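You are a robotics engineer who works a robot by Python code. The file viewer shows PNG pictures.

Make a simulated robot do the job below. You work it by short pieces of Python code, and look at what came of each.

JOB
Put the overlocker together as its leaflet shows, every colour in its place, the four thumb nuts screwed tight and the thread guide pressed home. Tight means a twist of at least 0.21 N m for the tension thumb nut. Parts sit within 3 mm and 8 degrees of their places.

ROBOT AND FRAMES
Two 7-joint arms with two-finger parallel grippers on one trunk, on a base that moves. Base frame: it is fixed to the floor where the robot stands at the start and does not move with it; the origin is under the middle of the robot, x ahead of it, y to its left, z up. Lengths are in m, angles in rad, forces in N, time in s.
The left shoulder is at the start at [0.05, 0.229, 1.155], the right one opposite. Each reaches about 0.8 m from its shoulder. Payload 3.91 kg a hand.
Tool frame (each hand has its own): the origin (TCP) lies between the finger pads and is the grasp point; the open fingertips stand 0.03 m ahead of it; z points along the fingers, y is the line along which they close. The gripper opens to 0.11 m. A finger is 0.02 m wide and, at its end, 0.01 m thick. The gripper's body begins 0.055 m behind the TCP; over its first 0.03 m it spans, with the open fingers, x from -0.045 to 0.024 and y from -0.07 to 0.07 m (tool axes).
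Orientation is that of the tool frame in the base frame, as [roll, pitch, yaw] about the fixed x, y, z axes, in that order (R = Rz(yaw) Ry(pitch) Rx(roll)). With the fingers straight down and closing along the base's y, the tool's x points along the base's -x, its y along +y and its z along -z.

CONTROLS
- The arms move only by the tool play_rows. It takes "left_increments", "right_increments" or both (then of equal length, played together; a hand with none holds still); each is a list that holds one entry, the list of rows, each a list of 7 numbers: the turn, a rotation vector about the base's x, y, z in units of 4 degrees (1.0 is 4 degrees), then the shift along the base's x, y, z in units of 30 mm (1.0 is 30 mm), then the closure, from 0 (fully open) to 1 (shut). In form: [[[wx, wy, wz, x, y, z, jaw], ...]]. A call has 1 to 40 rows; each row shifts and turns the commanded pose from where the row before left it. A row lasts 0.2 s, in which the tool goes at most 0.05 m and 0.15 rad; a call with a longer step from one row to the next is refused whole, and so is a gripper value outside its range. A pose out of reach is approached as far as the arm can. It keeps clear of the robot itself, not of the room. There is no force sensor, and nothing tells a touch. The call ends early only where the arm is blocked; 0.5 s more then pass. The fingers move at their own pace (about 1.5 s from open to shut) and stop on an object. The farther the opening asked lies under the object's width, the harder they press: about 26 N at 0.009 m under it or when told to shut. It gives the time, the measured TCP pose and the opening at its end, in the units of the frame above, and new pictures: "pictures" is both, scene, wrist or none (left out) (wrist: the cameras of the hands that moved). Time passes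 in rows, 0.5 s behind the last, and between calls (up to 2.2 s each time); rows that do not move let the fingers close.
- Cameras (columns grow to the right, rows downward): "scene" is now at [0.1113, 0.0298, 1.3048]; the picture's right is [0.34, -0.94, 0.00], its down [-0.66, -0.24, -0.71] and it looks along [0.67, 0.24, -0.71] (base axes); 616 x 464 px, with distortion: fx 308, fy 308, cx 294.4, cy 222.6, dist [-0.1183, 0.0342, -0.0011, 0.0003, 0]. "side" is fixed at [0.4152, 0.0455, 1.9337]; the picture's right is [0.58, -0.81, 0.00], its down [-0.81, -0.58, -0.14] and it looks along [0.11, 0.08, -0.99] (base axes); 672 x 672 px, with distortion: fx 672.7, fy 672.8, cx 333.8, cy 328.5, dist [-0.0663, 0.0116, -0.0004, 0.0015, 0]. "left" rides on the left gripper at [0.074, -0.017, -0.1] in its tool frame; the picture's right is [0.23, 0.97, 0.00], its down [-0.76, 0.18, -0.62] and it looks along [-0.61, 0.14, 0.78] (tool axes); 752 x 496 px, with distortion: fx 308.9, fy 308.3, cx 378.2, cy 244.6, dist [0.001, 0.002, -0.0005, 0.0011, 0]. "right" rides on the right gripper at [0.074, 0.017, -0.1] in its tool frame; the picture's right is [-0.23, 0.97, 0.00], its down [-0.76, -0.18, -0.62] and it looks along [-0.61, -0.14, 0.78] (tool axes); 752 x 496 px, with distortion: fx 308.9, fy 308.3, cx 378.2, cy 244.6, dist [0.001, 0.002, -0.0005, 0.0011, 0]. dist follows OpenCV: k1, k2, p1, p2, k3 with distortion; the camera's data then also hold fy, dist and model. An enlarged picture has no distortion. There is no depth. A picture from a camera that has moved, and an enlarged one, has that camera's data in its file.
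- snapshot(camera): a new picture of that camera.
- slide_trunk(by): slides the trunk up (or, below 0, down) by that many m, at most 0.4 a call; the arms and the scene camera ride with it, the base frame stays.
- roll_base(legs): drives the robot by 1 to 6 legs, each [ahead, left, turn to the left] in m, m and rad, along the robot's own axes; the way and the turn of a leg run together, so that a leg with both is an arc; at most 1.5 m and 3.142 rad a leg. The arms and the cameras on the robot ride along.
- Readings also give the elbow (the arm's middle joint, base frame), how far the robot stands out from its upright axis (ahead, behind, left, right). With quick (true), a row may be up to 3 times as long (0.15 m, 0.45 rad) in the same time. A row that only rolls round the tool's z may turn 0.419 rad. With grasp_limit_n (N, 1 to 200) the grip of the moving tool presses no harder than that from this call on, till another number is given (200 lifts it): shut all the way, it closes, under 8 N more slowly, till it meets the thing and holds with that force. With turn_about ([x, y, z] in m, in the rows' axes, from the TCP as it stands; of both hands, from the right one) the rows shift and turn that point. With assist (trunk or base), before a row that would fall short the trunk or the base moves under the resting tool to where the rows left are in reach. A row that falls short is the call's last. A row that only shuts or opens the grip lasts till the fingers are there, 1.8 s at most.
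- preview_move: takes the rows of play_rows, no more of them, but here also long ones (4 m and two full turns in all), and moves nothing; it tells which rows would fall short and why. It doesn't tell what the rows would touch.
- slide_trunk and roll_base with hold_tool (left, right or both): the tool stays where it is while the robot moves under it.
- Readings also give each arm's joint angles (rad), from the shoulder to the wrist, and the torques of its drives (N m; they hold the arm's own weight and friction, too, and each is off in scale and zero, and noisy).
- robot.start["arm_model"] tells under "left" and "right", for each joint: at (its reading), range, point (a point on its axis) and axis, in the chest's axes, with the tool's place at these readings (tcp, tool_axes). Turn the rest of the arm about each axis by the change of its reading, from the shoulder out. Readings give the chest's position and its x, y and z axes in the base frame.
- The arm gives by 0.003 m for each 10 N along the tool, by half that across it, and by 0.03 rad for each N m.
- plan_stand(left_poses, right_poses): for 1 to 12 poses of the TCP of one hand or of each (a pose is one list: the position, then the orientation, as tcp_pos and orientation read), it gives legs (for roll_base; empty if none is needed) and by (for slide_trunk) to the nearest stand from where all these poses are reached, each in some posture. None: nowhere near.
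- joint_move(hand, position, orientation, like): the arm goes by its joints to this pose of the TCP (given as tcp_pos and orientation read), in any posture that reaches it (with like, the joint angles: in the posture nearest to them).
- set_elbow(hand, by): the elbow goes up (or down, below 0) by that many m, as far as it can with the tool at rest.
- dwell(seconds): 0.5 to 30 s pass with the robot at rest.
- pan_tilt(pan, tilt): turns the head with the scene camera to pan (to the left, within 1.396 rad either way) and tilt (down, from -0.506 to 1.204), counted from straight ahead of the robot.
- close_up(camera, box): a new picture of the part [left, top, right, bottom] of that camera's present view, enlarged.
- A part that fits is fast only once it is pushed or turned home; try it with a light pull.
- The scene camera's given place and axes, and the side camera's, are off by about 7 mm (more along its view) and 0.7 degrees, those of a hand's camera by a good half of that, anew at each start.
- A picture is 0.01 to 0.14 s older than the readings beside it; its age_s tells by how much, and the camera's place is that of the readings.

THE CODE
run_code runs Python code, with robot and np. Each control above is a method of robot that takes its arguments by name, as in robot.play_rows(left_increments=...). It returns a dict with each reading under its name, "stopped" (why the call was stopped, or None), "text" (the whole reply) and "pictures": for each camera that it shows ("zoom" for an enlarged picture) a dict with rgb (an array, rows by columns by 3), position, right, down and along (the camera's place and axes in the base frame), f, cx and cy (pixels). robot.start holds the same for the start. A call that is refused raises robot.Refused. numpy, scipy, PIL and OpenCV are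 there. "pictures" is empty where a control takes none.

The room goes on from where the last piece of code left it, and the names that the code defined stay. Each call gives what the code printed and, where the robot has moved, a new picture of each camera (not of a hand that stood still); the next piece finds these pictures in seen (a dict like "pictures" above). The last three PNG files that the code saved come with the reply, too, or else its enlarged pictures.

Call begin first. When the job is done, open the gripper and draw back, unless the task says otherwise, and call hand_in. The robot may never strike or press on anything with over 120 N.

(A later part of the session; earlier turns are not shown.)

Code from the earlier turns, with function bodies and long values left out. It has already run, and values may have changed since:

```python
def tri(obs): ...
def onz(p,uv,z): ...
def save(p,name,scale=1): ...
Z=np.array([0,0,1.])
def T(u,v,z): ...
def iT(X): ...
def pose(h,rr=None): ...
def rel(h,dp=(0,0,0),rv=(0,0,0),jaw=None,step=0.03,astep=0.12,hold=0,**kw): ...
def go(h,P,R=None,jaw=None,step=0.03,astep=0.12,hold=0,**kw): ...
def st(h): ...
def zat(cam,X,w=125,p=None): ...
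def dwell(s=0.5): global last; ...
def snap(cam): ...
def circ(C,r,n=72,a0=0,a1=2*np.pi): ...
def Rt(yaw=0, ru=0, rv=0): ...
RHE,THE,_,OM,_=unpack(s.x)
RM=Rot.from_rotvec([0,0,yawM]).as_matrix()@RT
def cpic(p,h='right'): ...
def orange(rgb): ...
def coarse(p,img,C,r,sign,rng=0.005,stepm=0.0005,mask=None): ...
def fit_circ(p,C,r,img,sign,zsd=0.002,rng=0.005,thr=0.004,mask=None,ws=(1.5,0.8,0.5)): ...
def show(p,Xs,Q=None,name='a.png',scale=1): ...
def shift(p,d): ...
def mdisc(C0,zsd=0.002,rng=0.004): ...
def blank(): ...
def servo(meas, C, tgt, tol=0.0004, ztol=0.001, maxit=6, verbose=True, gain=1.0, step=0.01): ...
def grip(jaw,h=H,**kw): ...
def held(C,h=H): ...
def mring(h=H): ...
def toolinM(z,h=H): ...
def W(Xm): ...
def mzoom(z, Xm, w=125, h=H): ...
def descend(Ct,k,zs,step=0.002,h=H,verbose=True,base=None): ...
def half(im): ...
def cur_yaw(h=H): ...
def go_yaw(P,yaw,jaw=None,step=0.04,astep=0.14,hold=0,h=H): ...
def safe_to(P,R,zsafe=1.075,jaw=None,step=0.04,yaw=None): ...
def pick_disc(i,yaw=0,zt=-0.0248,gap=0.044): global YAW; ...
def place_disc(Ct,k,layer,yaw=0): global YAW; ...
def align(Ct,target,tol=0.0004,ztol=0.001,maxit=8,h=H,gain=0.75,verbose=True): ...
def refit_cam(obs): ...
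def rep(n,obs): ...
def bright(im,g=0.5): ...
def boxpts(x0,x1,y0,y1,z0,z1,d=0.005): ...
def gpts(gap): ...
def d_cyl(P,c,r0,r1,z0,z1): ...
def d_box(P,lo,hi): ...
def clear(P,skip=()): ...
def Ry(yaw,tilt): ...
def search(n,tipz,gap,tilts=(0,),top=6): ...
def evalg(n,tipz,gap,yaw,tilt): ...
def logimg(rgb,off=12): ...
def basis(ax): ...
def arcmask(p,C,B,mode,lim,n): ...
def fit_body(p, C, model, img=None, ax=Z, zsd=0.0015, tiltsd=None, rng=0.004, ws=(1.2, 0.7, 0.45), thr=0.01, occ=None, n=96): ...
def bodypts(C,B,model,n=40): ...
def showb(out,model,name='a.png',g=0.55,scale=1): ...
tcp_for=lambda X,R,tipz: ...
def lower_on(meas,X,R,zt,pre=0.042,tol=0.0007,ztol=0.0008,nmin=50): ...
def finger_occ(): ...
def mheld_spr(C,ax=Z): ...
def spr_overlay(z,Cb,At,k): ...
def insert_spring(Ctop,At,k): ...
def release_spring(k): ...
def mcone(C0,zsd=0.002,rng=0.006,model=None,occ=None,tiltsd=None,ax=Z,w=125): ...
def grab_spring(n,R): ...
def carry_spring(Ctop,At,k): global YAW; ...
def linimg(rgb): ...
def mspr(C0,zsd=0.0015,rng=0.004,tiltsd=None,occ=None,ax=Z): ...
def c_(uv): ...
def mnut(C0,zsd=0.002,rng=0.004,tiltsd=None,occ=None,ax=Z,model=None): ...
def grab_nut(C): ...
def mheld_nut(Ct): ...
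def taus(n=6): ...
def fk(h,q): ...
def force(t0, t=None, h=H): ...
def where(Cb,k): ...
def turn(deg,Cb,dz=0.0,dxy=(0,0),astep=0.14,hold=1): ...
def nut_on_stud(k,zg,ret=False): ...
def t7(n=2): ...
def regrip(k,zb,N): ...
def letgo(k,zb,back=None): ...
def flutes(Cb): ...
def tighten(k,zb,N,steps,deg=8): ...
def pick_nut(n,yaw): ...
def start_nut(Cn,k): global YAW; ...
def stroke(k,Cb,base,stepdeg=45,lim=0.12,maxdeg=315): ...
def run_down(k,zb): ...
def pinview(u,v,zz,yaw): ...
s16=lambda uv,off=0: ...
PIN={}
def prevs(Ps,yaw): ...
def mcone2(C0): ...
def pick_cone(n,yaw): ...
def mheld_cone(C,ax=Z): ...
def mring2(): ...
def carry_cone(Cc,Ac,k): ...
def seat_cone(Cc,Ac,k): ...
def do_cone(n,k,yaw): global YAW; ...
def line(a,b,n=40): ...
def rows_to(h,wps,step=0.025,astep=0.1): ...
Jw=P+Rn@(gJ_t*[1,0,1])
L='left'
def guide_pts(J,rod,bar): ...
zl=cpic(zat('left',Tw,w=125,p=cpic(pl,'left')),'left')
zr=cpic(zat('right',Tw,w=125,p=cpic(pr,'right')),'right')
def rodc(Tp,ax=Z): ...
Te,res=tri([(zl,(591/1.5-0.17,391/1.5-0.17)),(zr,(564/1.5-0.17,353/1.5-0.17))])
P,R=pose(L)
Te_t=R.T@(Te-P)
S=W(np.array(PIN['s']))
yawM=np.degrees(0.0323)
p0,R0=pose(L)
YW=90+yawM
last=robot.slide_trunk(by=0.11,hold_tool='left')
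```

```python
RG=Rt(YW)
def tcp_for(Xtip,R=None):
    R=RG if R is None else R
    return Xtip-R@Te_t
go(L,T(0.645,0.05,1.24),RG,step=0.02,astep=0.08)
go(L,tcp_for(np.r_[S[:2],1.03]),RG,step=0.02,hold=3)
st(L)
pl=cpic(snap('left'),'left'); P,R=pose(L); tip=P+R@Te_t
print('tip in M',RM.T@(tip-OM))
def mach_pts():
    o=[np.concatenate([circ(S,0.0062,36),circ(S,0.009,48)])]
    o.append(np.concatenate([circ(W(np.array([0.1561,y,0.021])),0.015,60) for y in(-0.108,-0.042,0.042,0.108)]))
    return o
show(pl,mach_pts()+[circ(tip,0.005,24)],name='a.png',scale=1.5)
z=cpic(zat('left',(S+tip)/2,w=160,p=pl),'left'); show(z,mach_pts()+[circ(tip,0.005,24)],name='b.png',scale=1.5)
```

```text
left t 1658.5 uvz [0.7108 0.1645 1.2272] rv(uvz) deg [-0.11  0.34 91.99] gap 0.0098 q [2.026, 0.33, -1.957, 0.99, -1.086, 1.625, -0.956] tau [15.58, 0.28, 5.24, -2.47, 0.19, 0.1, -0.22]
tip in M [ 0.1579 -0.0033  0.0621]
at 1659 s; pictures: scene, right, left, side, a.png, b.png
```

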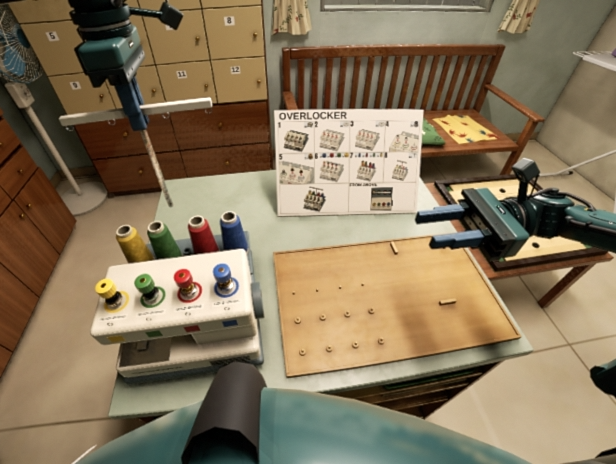

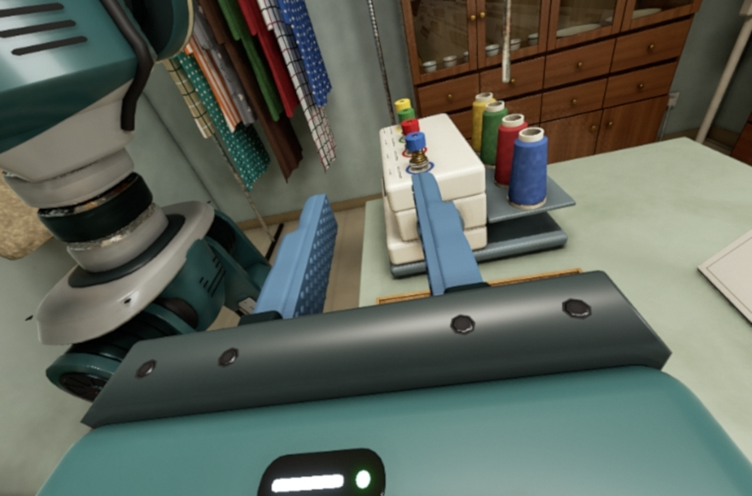

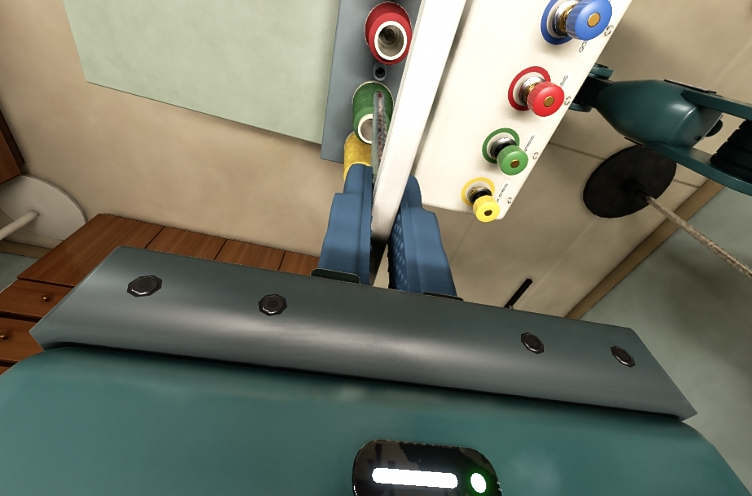

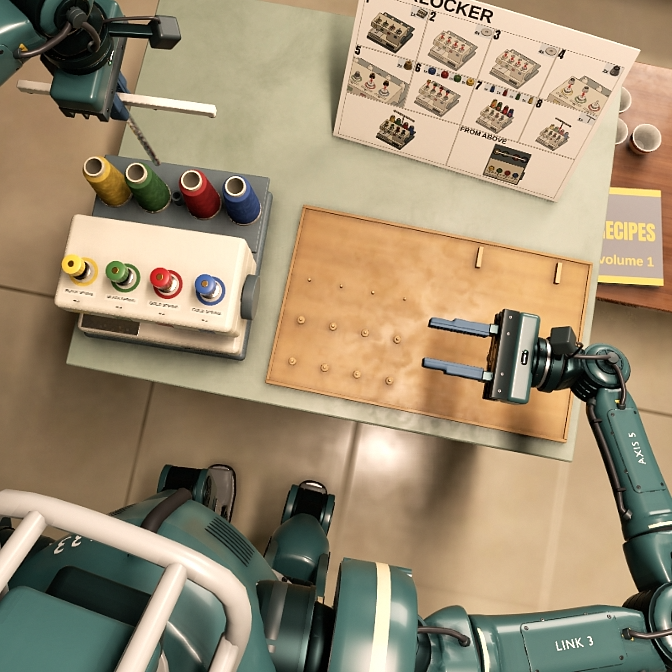

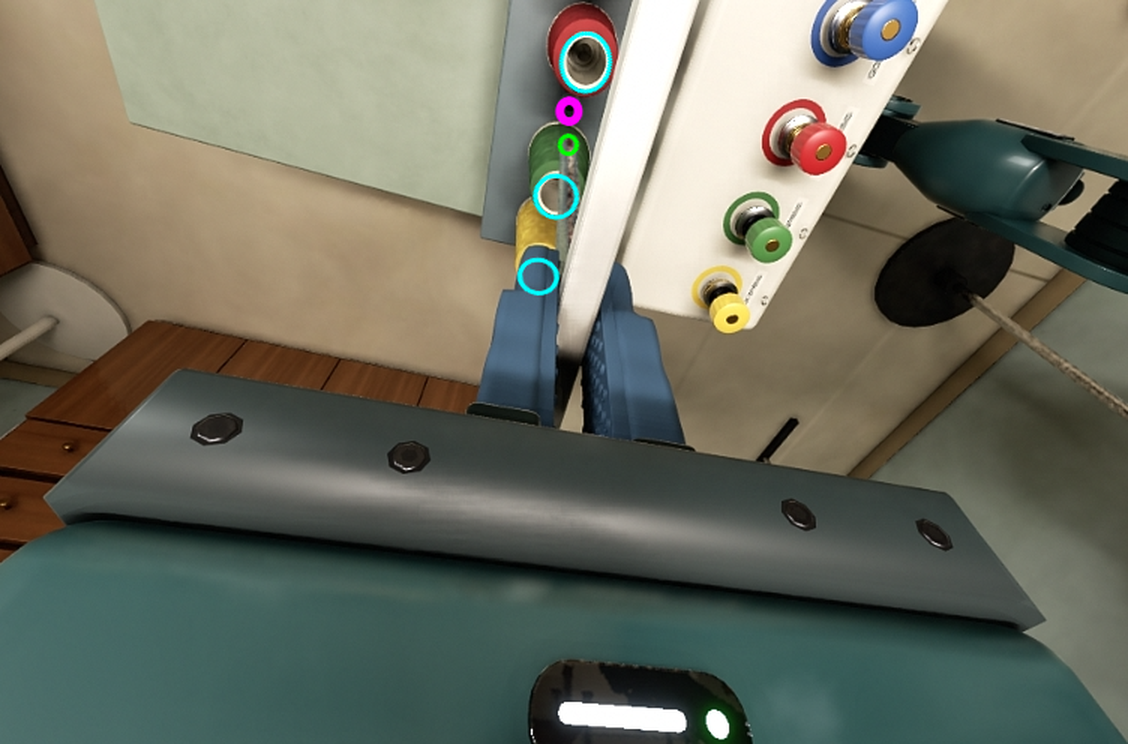

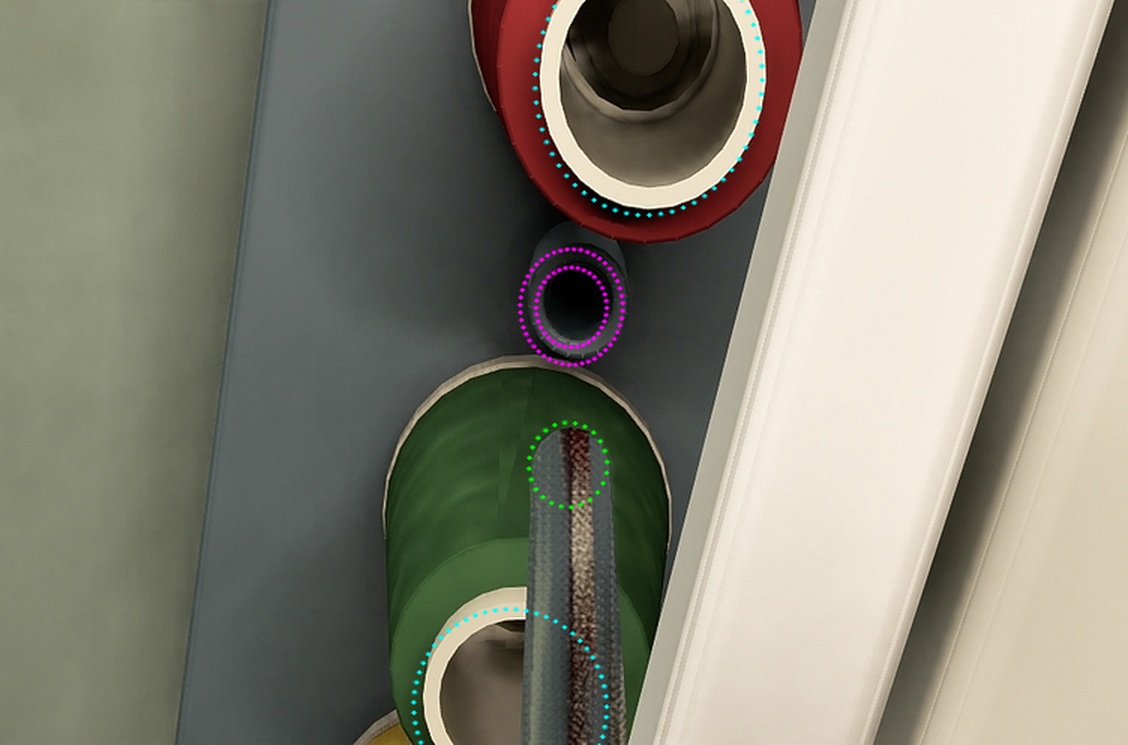

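```python
Sx=S+RM@np.array([-0.0005,-0.001,0])
go(L,tcp_for(Sx+Z*0.09),RG,step=0.015)
go(L,tcp_for(Sx+Z*0.015),RG,step=0.012,hold=3)
st(L)
def looktip(w=110):
    pl=cpic(snap('left'),'left'); P,R=pose(L); tip=P+R@Te_t
    print('tip in M',RM.T@(tip-OM),'tilt',np.degrees(RM.T@R[:,2]))
    z=cpic(zat('left',(S+tip)/2,w=w,p=pl),'left'); show(z,mach_pts()+[circ(tip,0.005,24)],name='b.png',scale=1.5)
    save(bright(z['rgb']) if False else (255*(z['rgb']/255.)**0.55).astype(np.uint8),'c.png',1.5)
    return z,tip
z,tip=looktip()
```

```text
left t 1661.6 uvz [0.7067 0.1645 1.1151] rv(uvz) deg [-0.3  -0.03 91.76] gap 0.0098 q [1.887, 0.389, -2.03, 1.168, -1.166, 1.389, -0.876] tau [16.82, 0.25, 5.67, -1.99, 0.08, 0.14, -0.1]
tip in M [ 0.155  -0.0027 -0.05  ] tilt [  0.2056  -0.1722 -57.2952]
at 1662 s; pictures: scene, right, left, side, b.png, c.png
```

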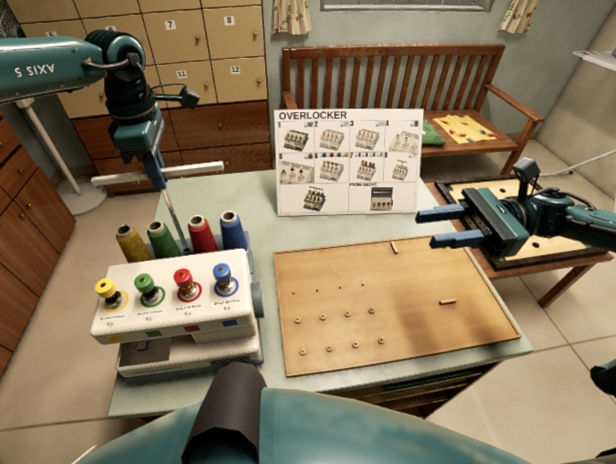

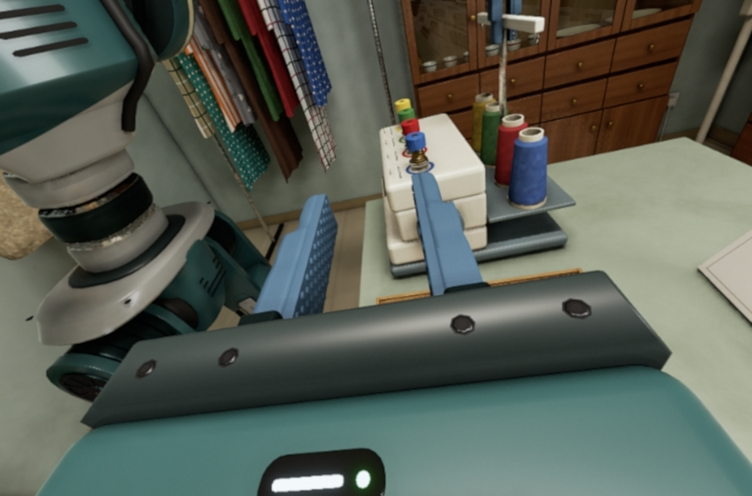

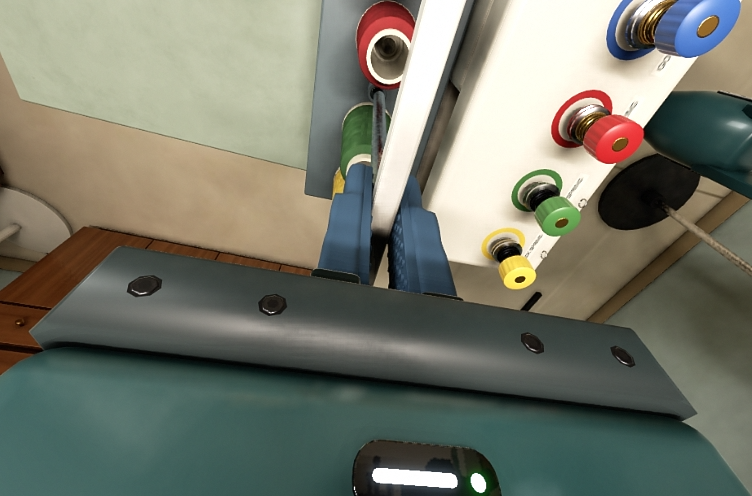

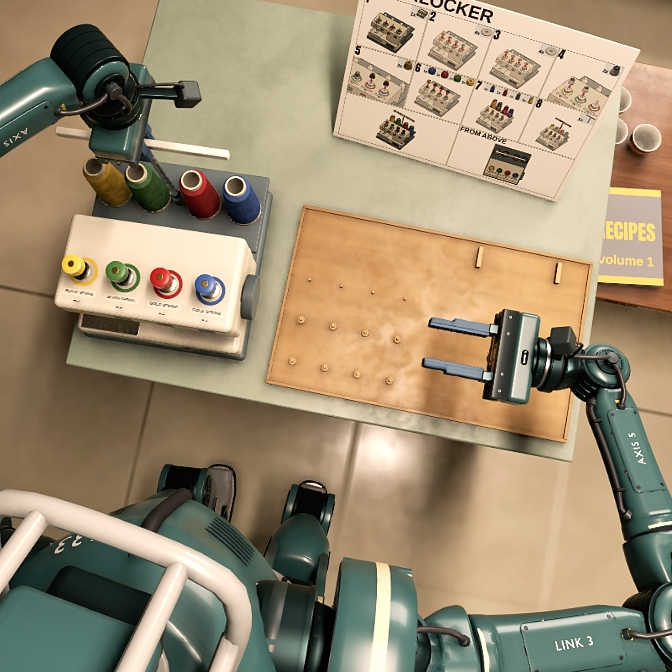

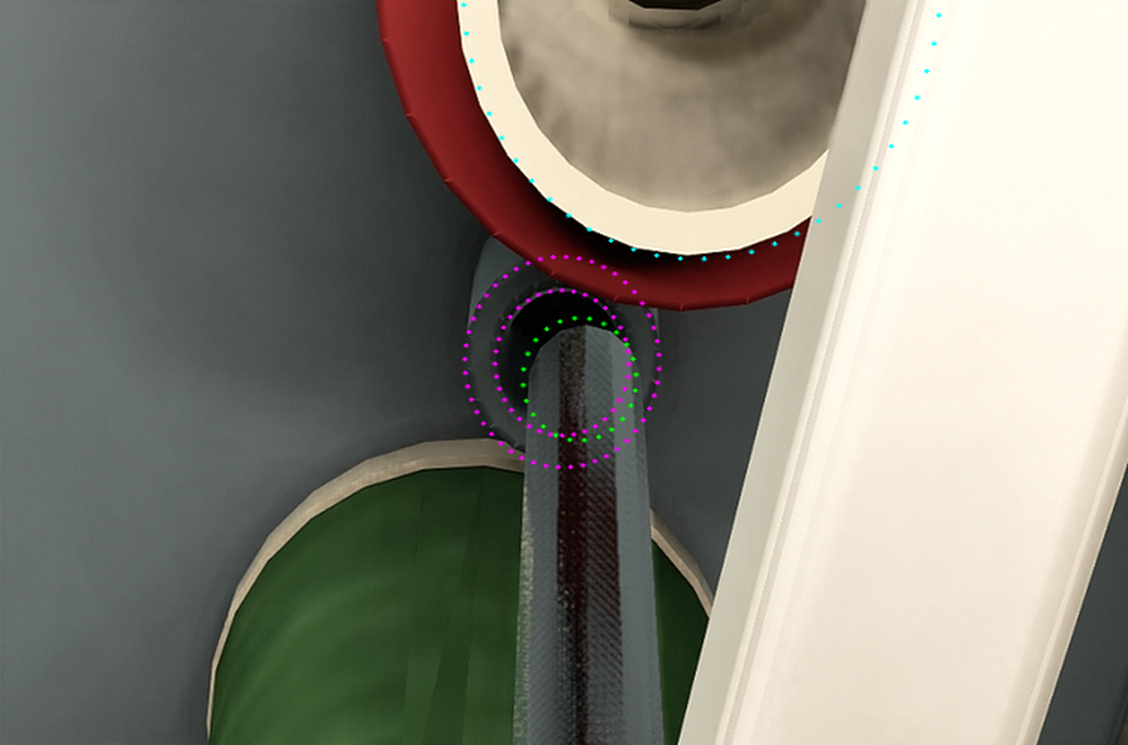

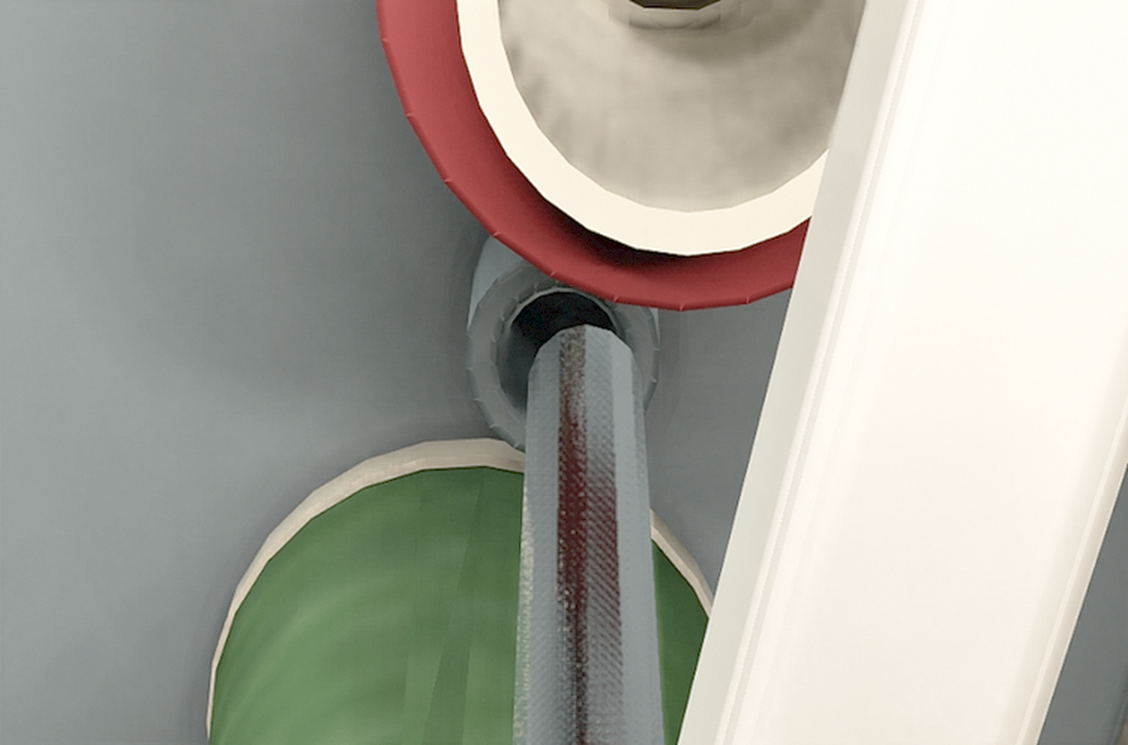

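```python
def off(z,sock_px,tip_px):
    P,R=pose(L); tip=P+R@Te_t
    s=onz(z,np.array(sock_px)/1.5-0.17,S[2]); t=onz(z,np.array(tip_px)/1.5-0.17,tip[2])
    d=s-t; print('socket-tip in M',RM.T@d); return d
d=off(z,(563,352),(581,383))
rel(L,np.r_[d[:2],-0.012],step=0.006,hold=3); st(L)
z,tip=looktip()
```

```text
socket-tip in M [ 0.0014  0.0015 -0.0166]
left t 1662.9 uvz [0.7103 0.1663 1.1044] rv(uvz) deg [-0.3  -0.03 91.76] gap 0.0098 q [1.866, 0.386, -2.033, 1.152, -1.175, 1.375, -0.887] tau [16.07, -0.25, 5.33, -2.24, 0.05, 0.02, -0.18]
tip in M [ 0.1586 -0.0011 -0.0607] tilt [  0.2056  -0.1722 -57.2952]
at 1663 s; pictures: scene, left, side, b.png, c.png
```

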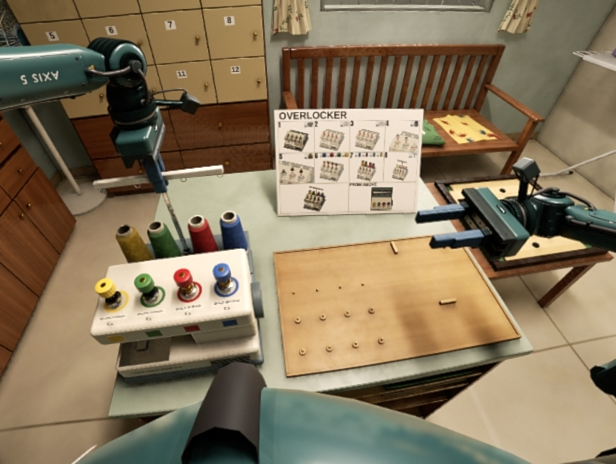

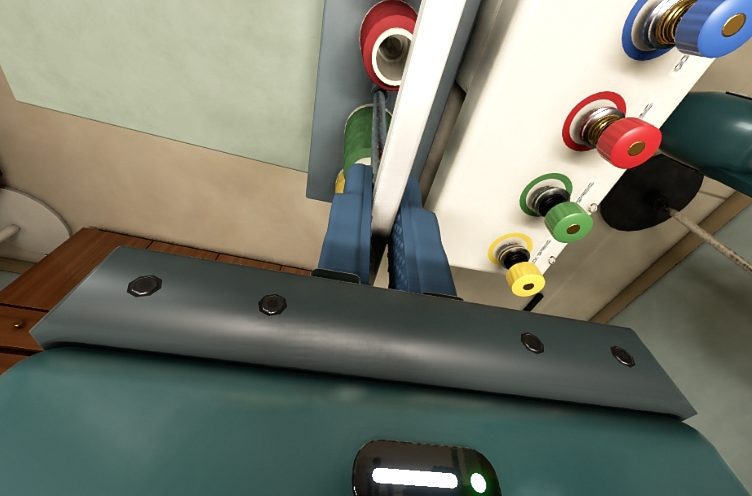

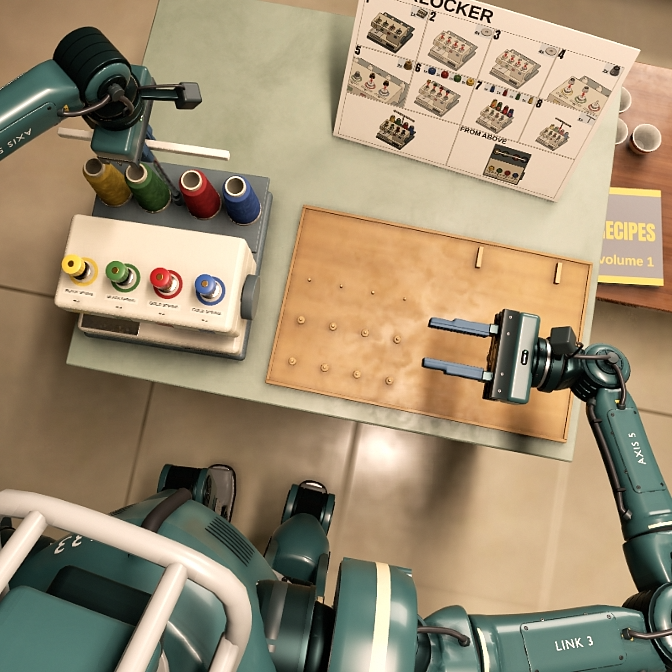

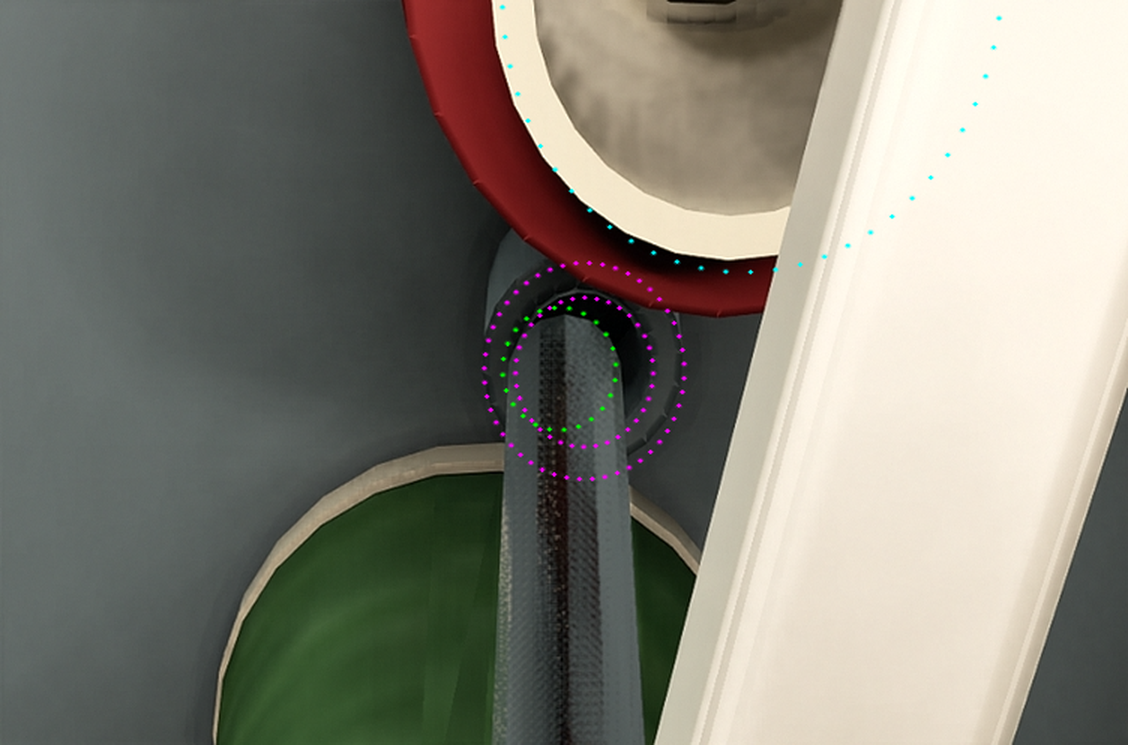

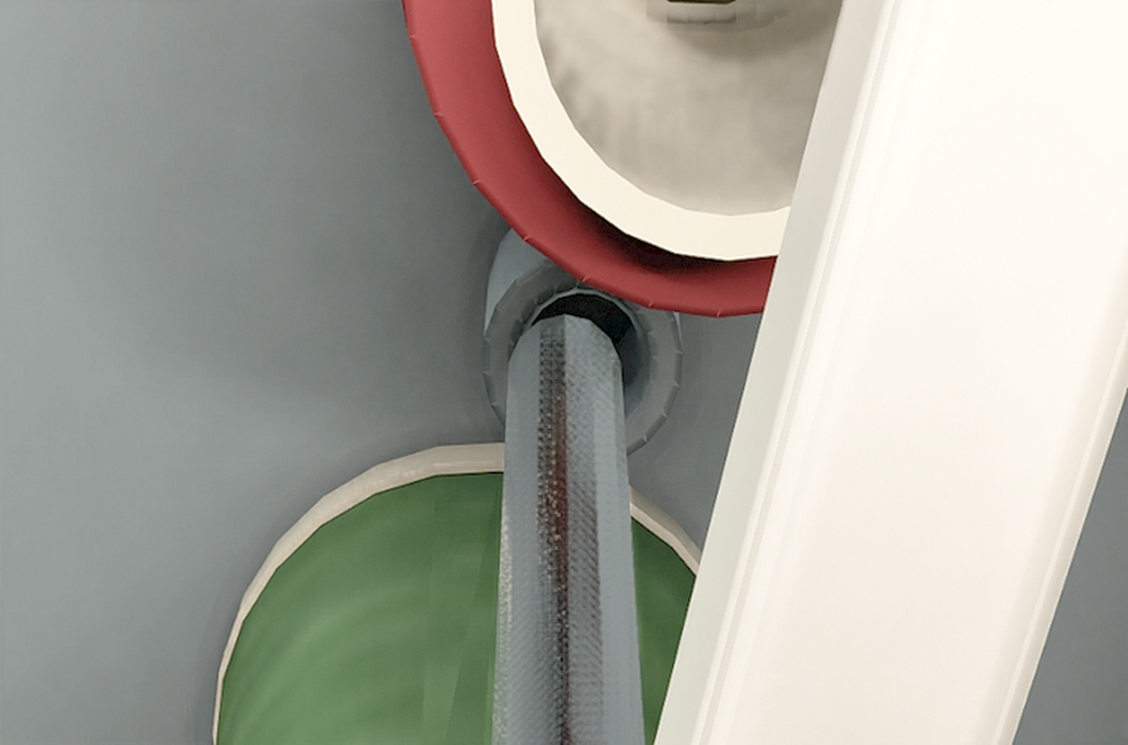

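```python
d=off(z,(583,361),(565,374))
rel(L,np.r_[d[:2],-0.003],step=0.006,hold=3); st(L)
z,tip=looktip()
```

```text
socket-tip in M [-0.0016 -0.0001 -0.0059]
left t 1663.8 uvz [0.7069 0.1663 1.1003] rv(uvz) deg [-0.3  -0.03 91.76] gap 0.0098 q [1.864, 0.393, -2.035, 1.166, -1.178, 1.368, -0.88] tau [16.51, 0.17, 5.67, -2.04, 0.13, 0.11, -0.13]
tip in M [ 0.1552 -0.0009 -0.0648] tilt [  0.2056  -0.1722 -57.2952]
at 1664 s; pictures: scene, left, side, b.png, c.png
```

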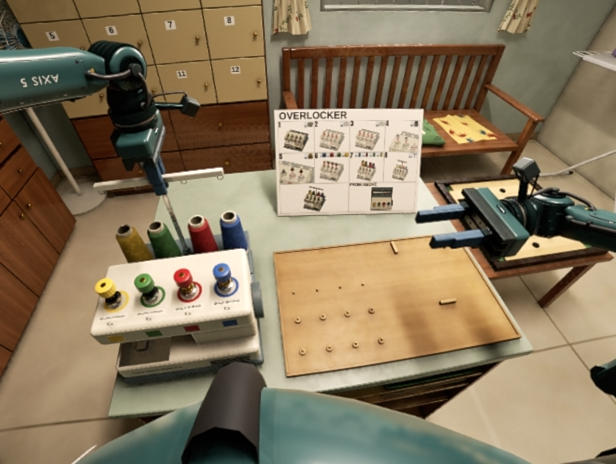

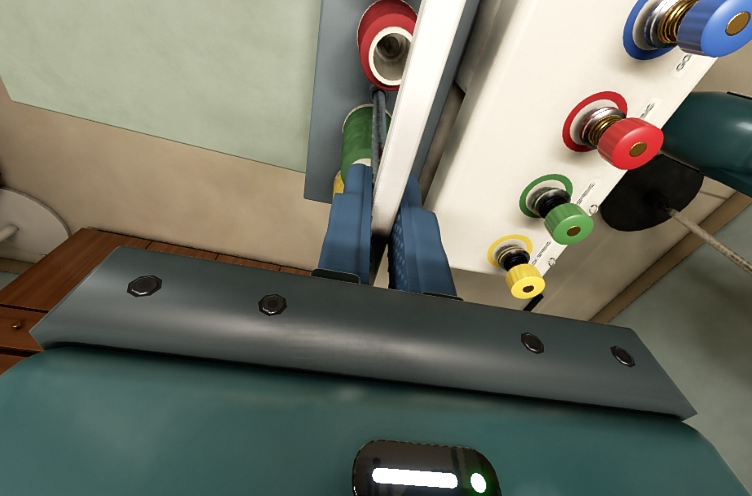

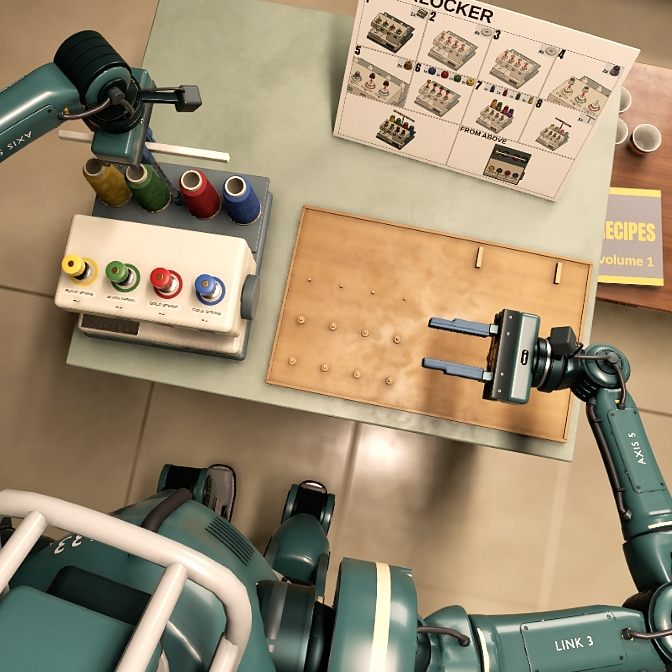

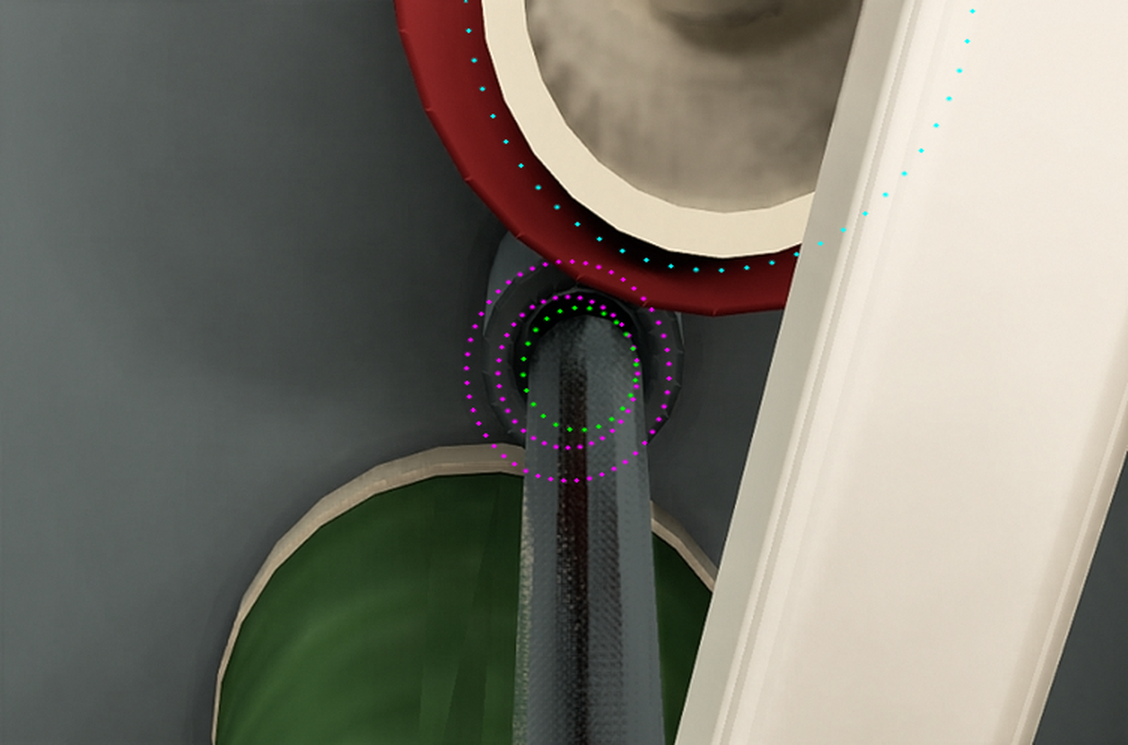

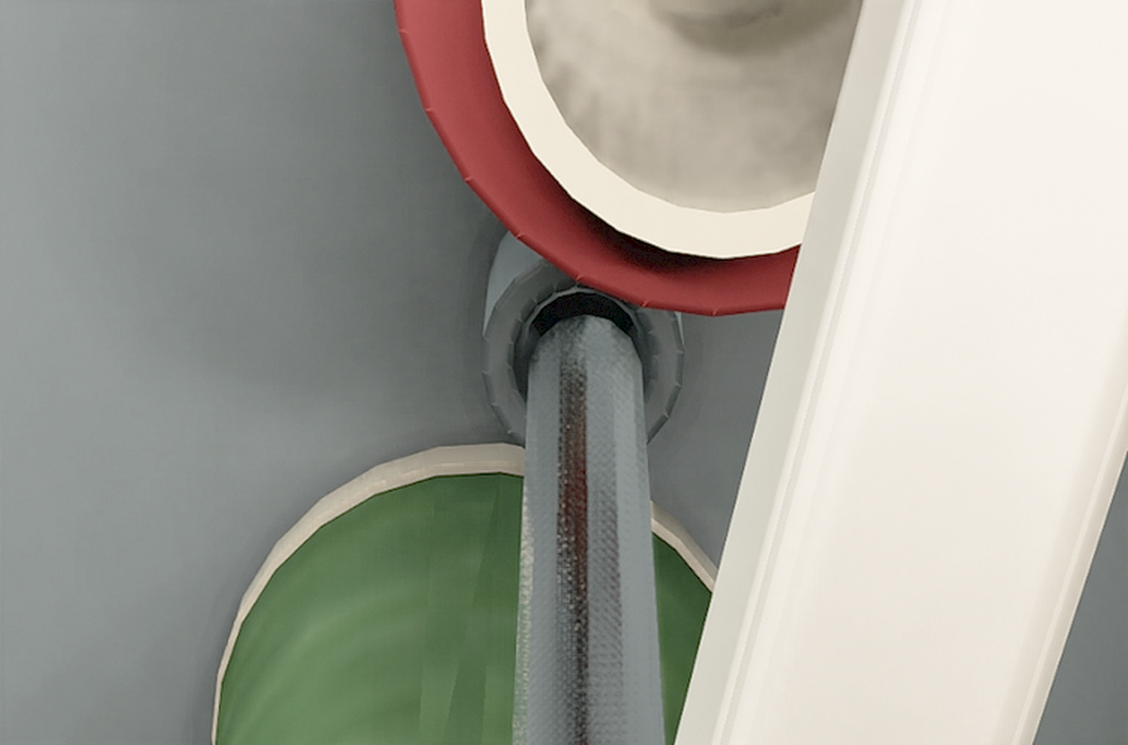

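```python
def tausL(n=4):
    out=[]
    for i in range(n): dwell(0.5); out.append(last['left_joint torques'])
    return np.mean(out,0)
t0=tausL(6); zc=0; z0=pose(L)[0][2]; print(t0)
def stepdown(dz,dxy=(0,0),n=2):
    global zc
    rel(L,RM@np.array([dxy[0],dxy[1],-dz]),step=0.004,hold=1); zc+=dz
    t=tausL(n); F=force(t0,t,h=L); P,R=pose(L)
    print('cmd %.1f meas %.1f'%(zc*1e3,(z0-P[2])*1e3),'tipM',(RM.T@(P+R@Te_t-OM)).round(4),'F',F.round(1),'gap',last['left_finger_gap'],last['stopped'])
    return F
F=stepdown(0.002,(0,-0.0005))
for i in range(6):
    if F[2]>7: break
    F=stepdown(0.002)
z,tip=looktip()
```

```text
[16.43   -0.0383  5.4333 -2.045   0.09    0.0733 -0.145 ]
cmd 2.0 meas 2.7 tipM [ 0.1559  0.0001 -0.0674] F [ 0.2 -0.  -0.4] gap 0.0098 None
cmd 4.0 meas 4.3 tipM [ 0.1574  0.0003 -0.069 ] F [ 0.3 -0.  -0.4] gap 0.0098 None
cmd 6.0 meas 6.7 tipM [ 0.1561  0.0001 -0.0714] F [ 1.  -0.  -0.8] gap 0.0098 None
cmd 8.0 meas 7.7 tipM [ 0.1567 -0.0012 -0.0724] F [ 0.6  0.3 -0.7] gap 0.0098 None
cmd 10.0 meas 9.9 tipM [ 0.1552 -0.0014 -0.0746] F [ 0.2  0.2 -0.4] gap 0.0098 None
cmd 12.0 meas 12.4 tipM [ 0.1561 -0.0004 -0.0771] F [ 0.1  0.1 -0.2] gap 0.0098 None
cmd 14.0 meas 15.0 tipM [ 0.1564 -0.0003 -0.0797] F [ 1.1  0.3 -0.3] gap 0.0098 None
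tip in M [ 0.1564 -0.0003 -0.0797] tilt [  0.3774  -0.1156 -57.2944]
at 1678 s; pictures: scene, left, side, b.png, c.png
```

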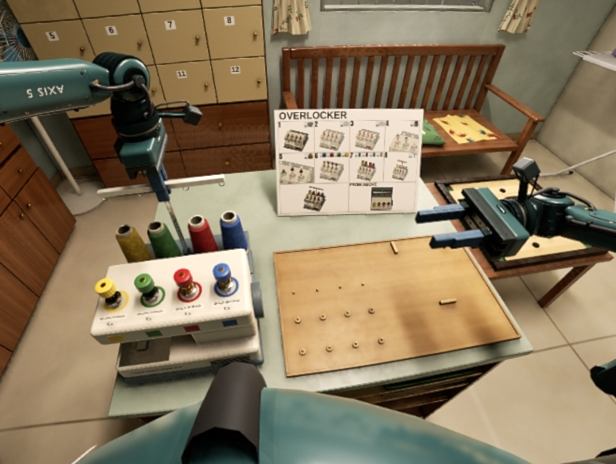

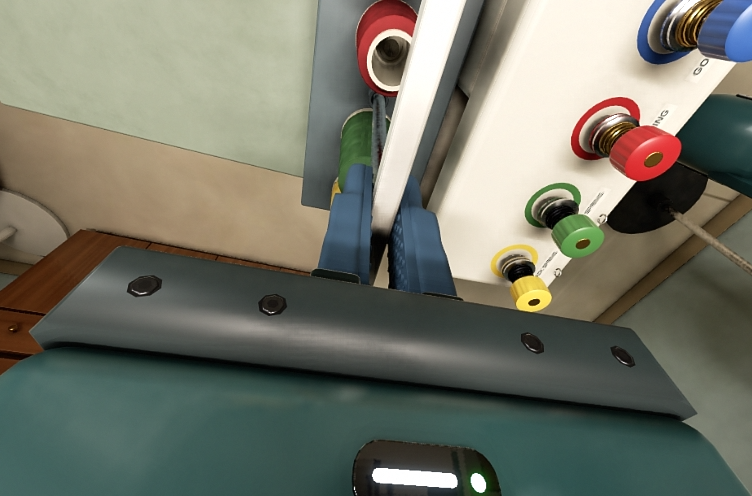

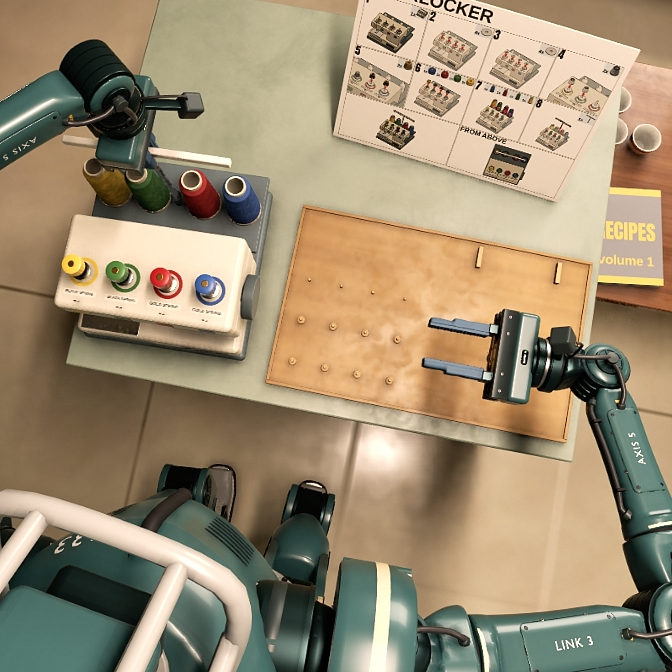

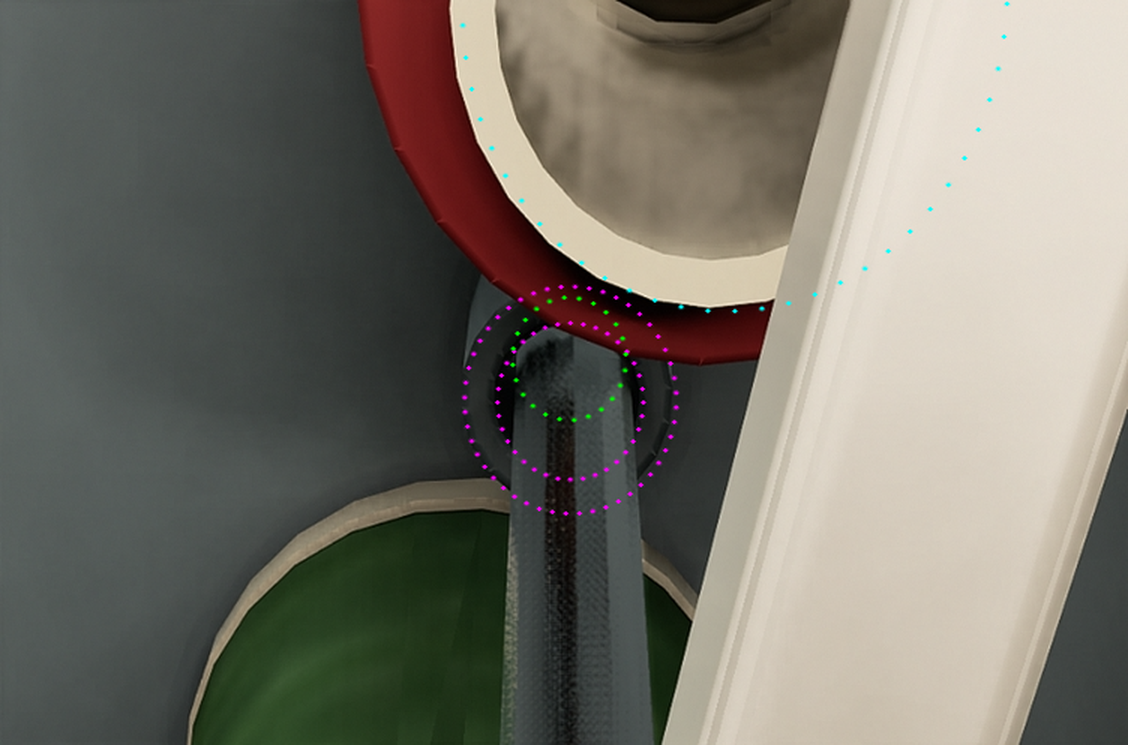

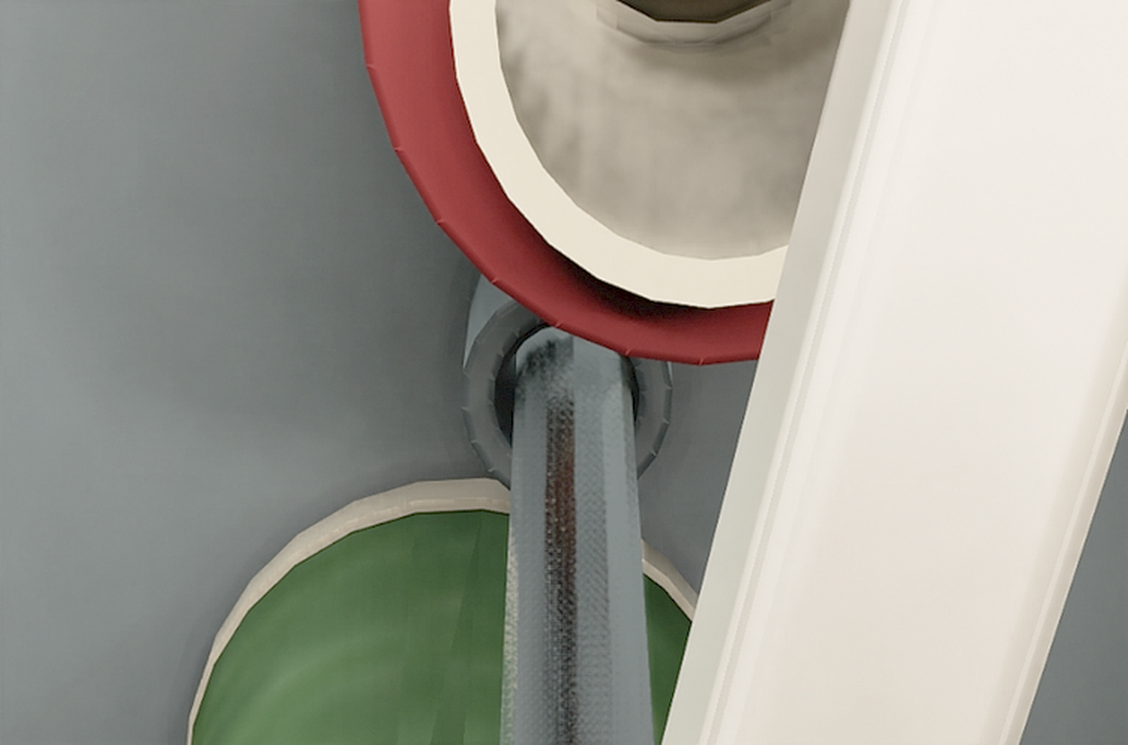

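```python
ref_l=snap('left')
F=stepdown(0.002)
for i in range(24):
    if F[2]>25: break
    F=stepdown(0.001)
z,tip=looktip()
```

```text
cmd 16.0 meas 17.1 tipM [ 0.1555 -0.0011 -0.0818] F [ 0.9  0.1 -0.3] gap 0.0098 None
cmd 17.0 meas 17.4 tipM [ 0.1563 -0.0007 -0.0821] F [ 0.9 -0.8  0.1] gap 0.0098 None
cmd 18.0 meas 18.6 tipM [ 0.1559  0.0001 -0.0833] F [ 0.7 -0.4 -0.1] gap 0.0098 None
cmd 19.0 meas 19.2 tipM [ 0.1556 -0.001  -0.0839] F [ 1.2 -0.6 -0.2] gap 0.0098 None
cmd 20.0 meas 20.2 tipM [ 0.1547 -0.0001 -0.0849] F [ 0.9 -0.4 -0.2] gap 0.0098 None
cmd 21.0 meas 22.4 tipM [ 0.1563 -0.0004 -0.0871] F [ 0.7  0.  -0.5] gap 0.0098 None
cmd 22.0 meas 21.9 tipM [ 0.1559  0.001  -0.0866] F [ 1.2  0.  -0.3] gap 0.0098 None
cmd 23.0 meas 23.9 tipM [ 0.1547 -0.0003 -0.0886] F [ 0.8  0.  -0.3] gap 0.0098 None
cmd 24.0 meas 24.1 tipM [ 0.1556 -0.0002 -0.0888] F [ 1.6 -0.7 -0.1] gap 0.0098 None
cmd 25.0 meas 25.8 tipM [ 0.1556  0.0007 -0.0905] F [ 3.5 -2.1 -1.2] gap 0.0098 None
cmd 26.0 meas 25.8 tipM [ 0.1556  0.0007 -0.0905] F [ 2.9 -2.5  0.2] gap 0.0098 None
cmd 27.0 meas 25.8 tipM [ 0.1559  0.0005 -0.0905] F [ 2.1 -0.5  2.9] gap 0.0098 None
cmd 28.0 meas 25.8 tipM [ 0.1559  0.0005 -0.0905] F [ 3.2 -0.3  4.4] gap 0.0098 None
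cmd 29.0 meas 25.9 tipM [ 0.1563  0.0005 -0.0906] F [ 3.1 -0.   6.2] gap 0.0098 None
cmd 30.0 meas 25.9 tipM [ 0.1563  0.0005 -0.0906] F [0.8 0.7 7.7] gap 0.0098 None
cmd 31.0 meas 25.9 tipM [ 0.1563  0.0005 -0.0906] F [2.6 0.3 9.1] gap 0.0098 None
cmd 32.0 meas 25.9 tipM [ 0.1567  0.0007 -0.0906] F [ 2.6  0.6 10.8] gap 0.0098 None
cmd 33.0 meas 25.9 tipM [ 0.1567  0.0007 -0.0906] F [ 2.1  0.6 12.7] gap 0.0098 None
cmd 34.0 meas 25.9 tipM [ 0.1566  0.0006 -0.0906] F [ 4.3  0.8 13.8] gap 0.0098 None
cmd 35.0 meas 25.9 tipM [ 0.1566  0.0006 -0.0906] F [ 3.8 -0.  14.9] gap 0.0098 None
cmd 36.0 meas 25.9 tipM [ 0.1568  0.0006 -0.0906] F [ 4.1  1.5 15. ] gap 0.0098 None
cmd 37.0 meas 25.9 tipM [ 0.1574  0.001  -0.0906] F [ 3.5  0.4 16.7] gap 0.0098 None
cmd 38.0 meas 25.9 tipM [ 0.1574  0.001  -0.0906] F [ 3.5  0.4 18.4] gap 0.0098 None
cmd 39.0 meas 25.9 tipM [ 0.1577  0.0009 -0.0906] F [ 3.4  2.  20.2] gap 0.0098 None
cmd 40.0 meas 25.9 tipM [ 0.1577  0.0008 -0.0906] F [ 3.   2.6 22.1] gap 0.0098 None
tip in M [ 0.1577  0.0008 -0.0906] tilt [  0.6069  -0.0576 -57.2925]
at 1716 s; pictures: scene, right, left, side, b.png, c.png
```

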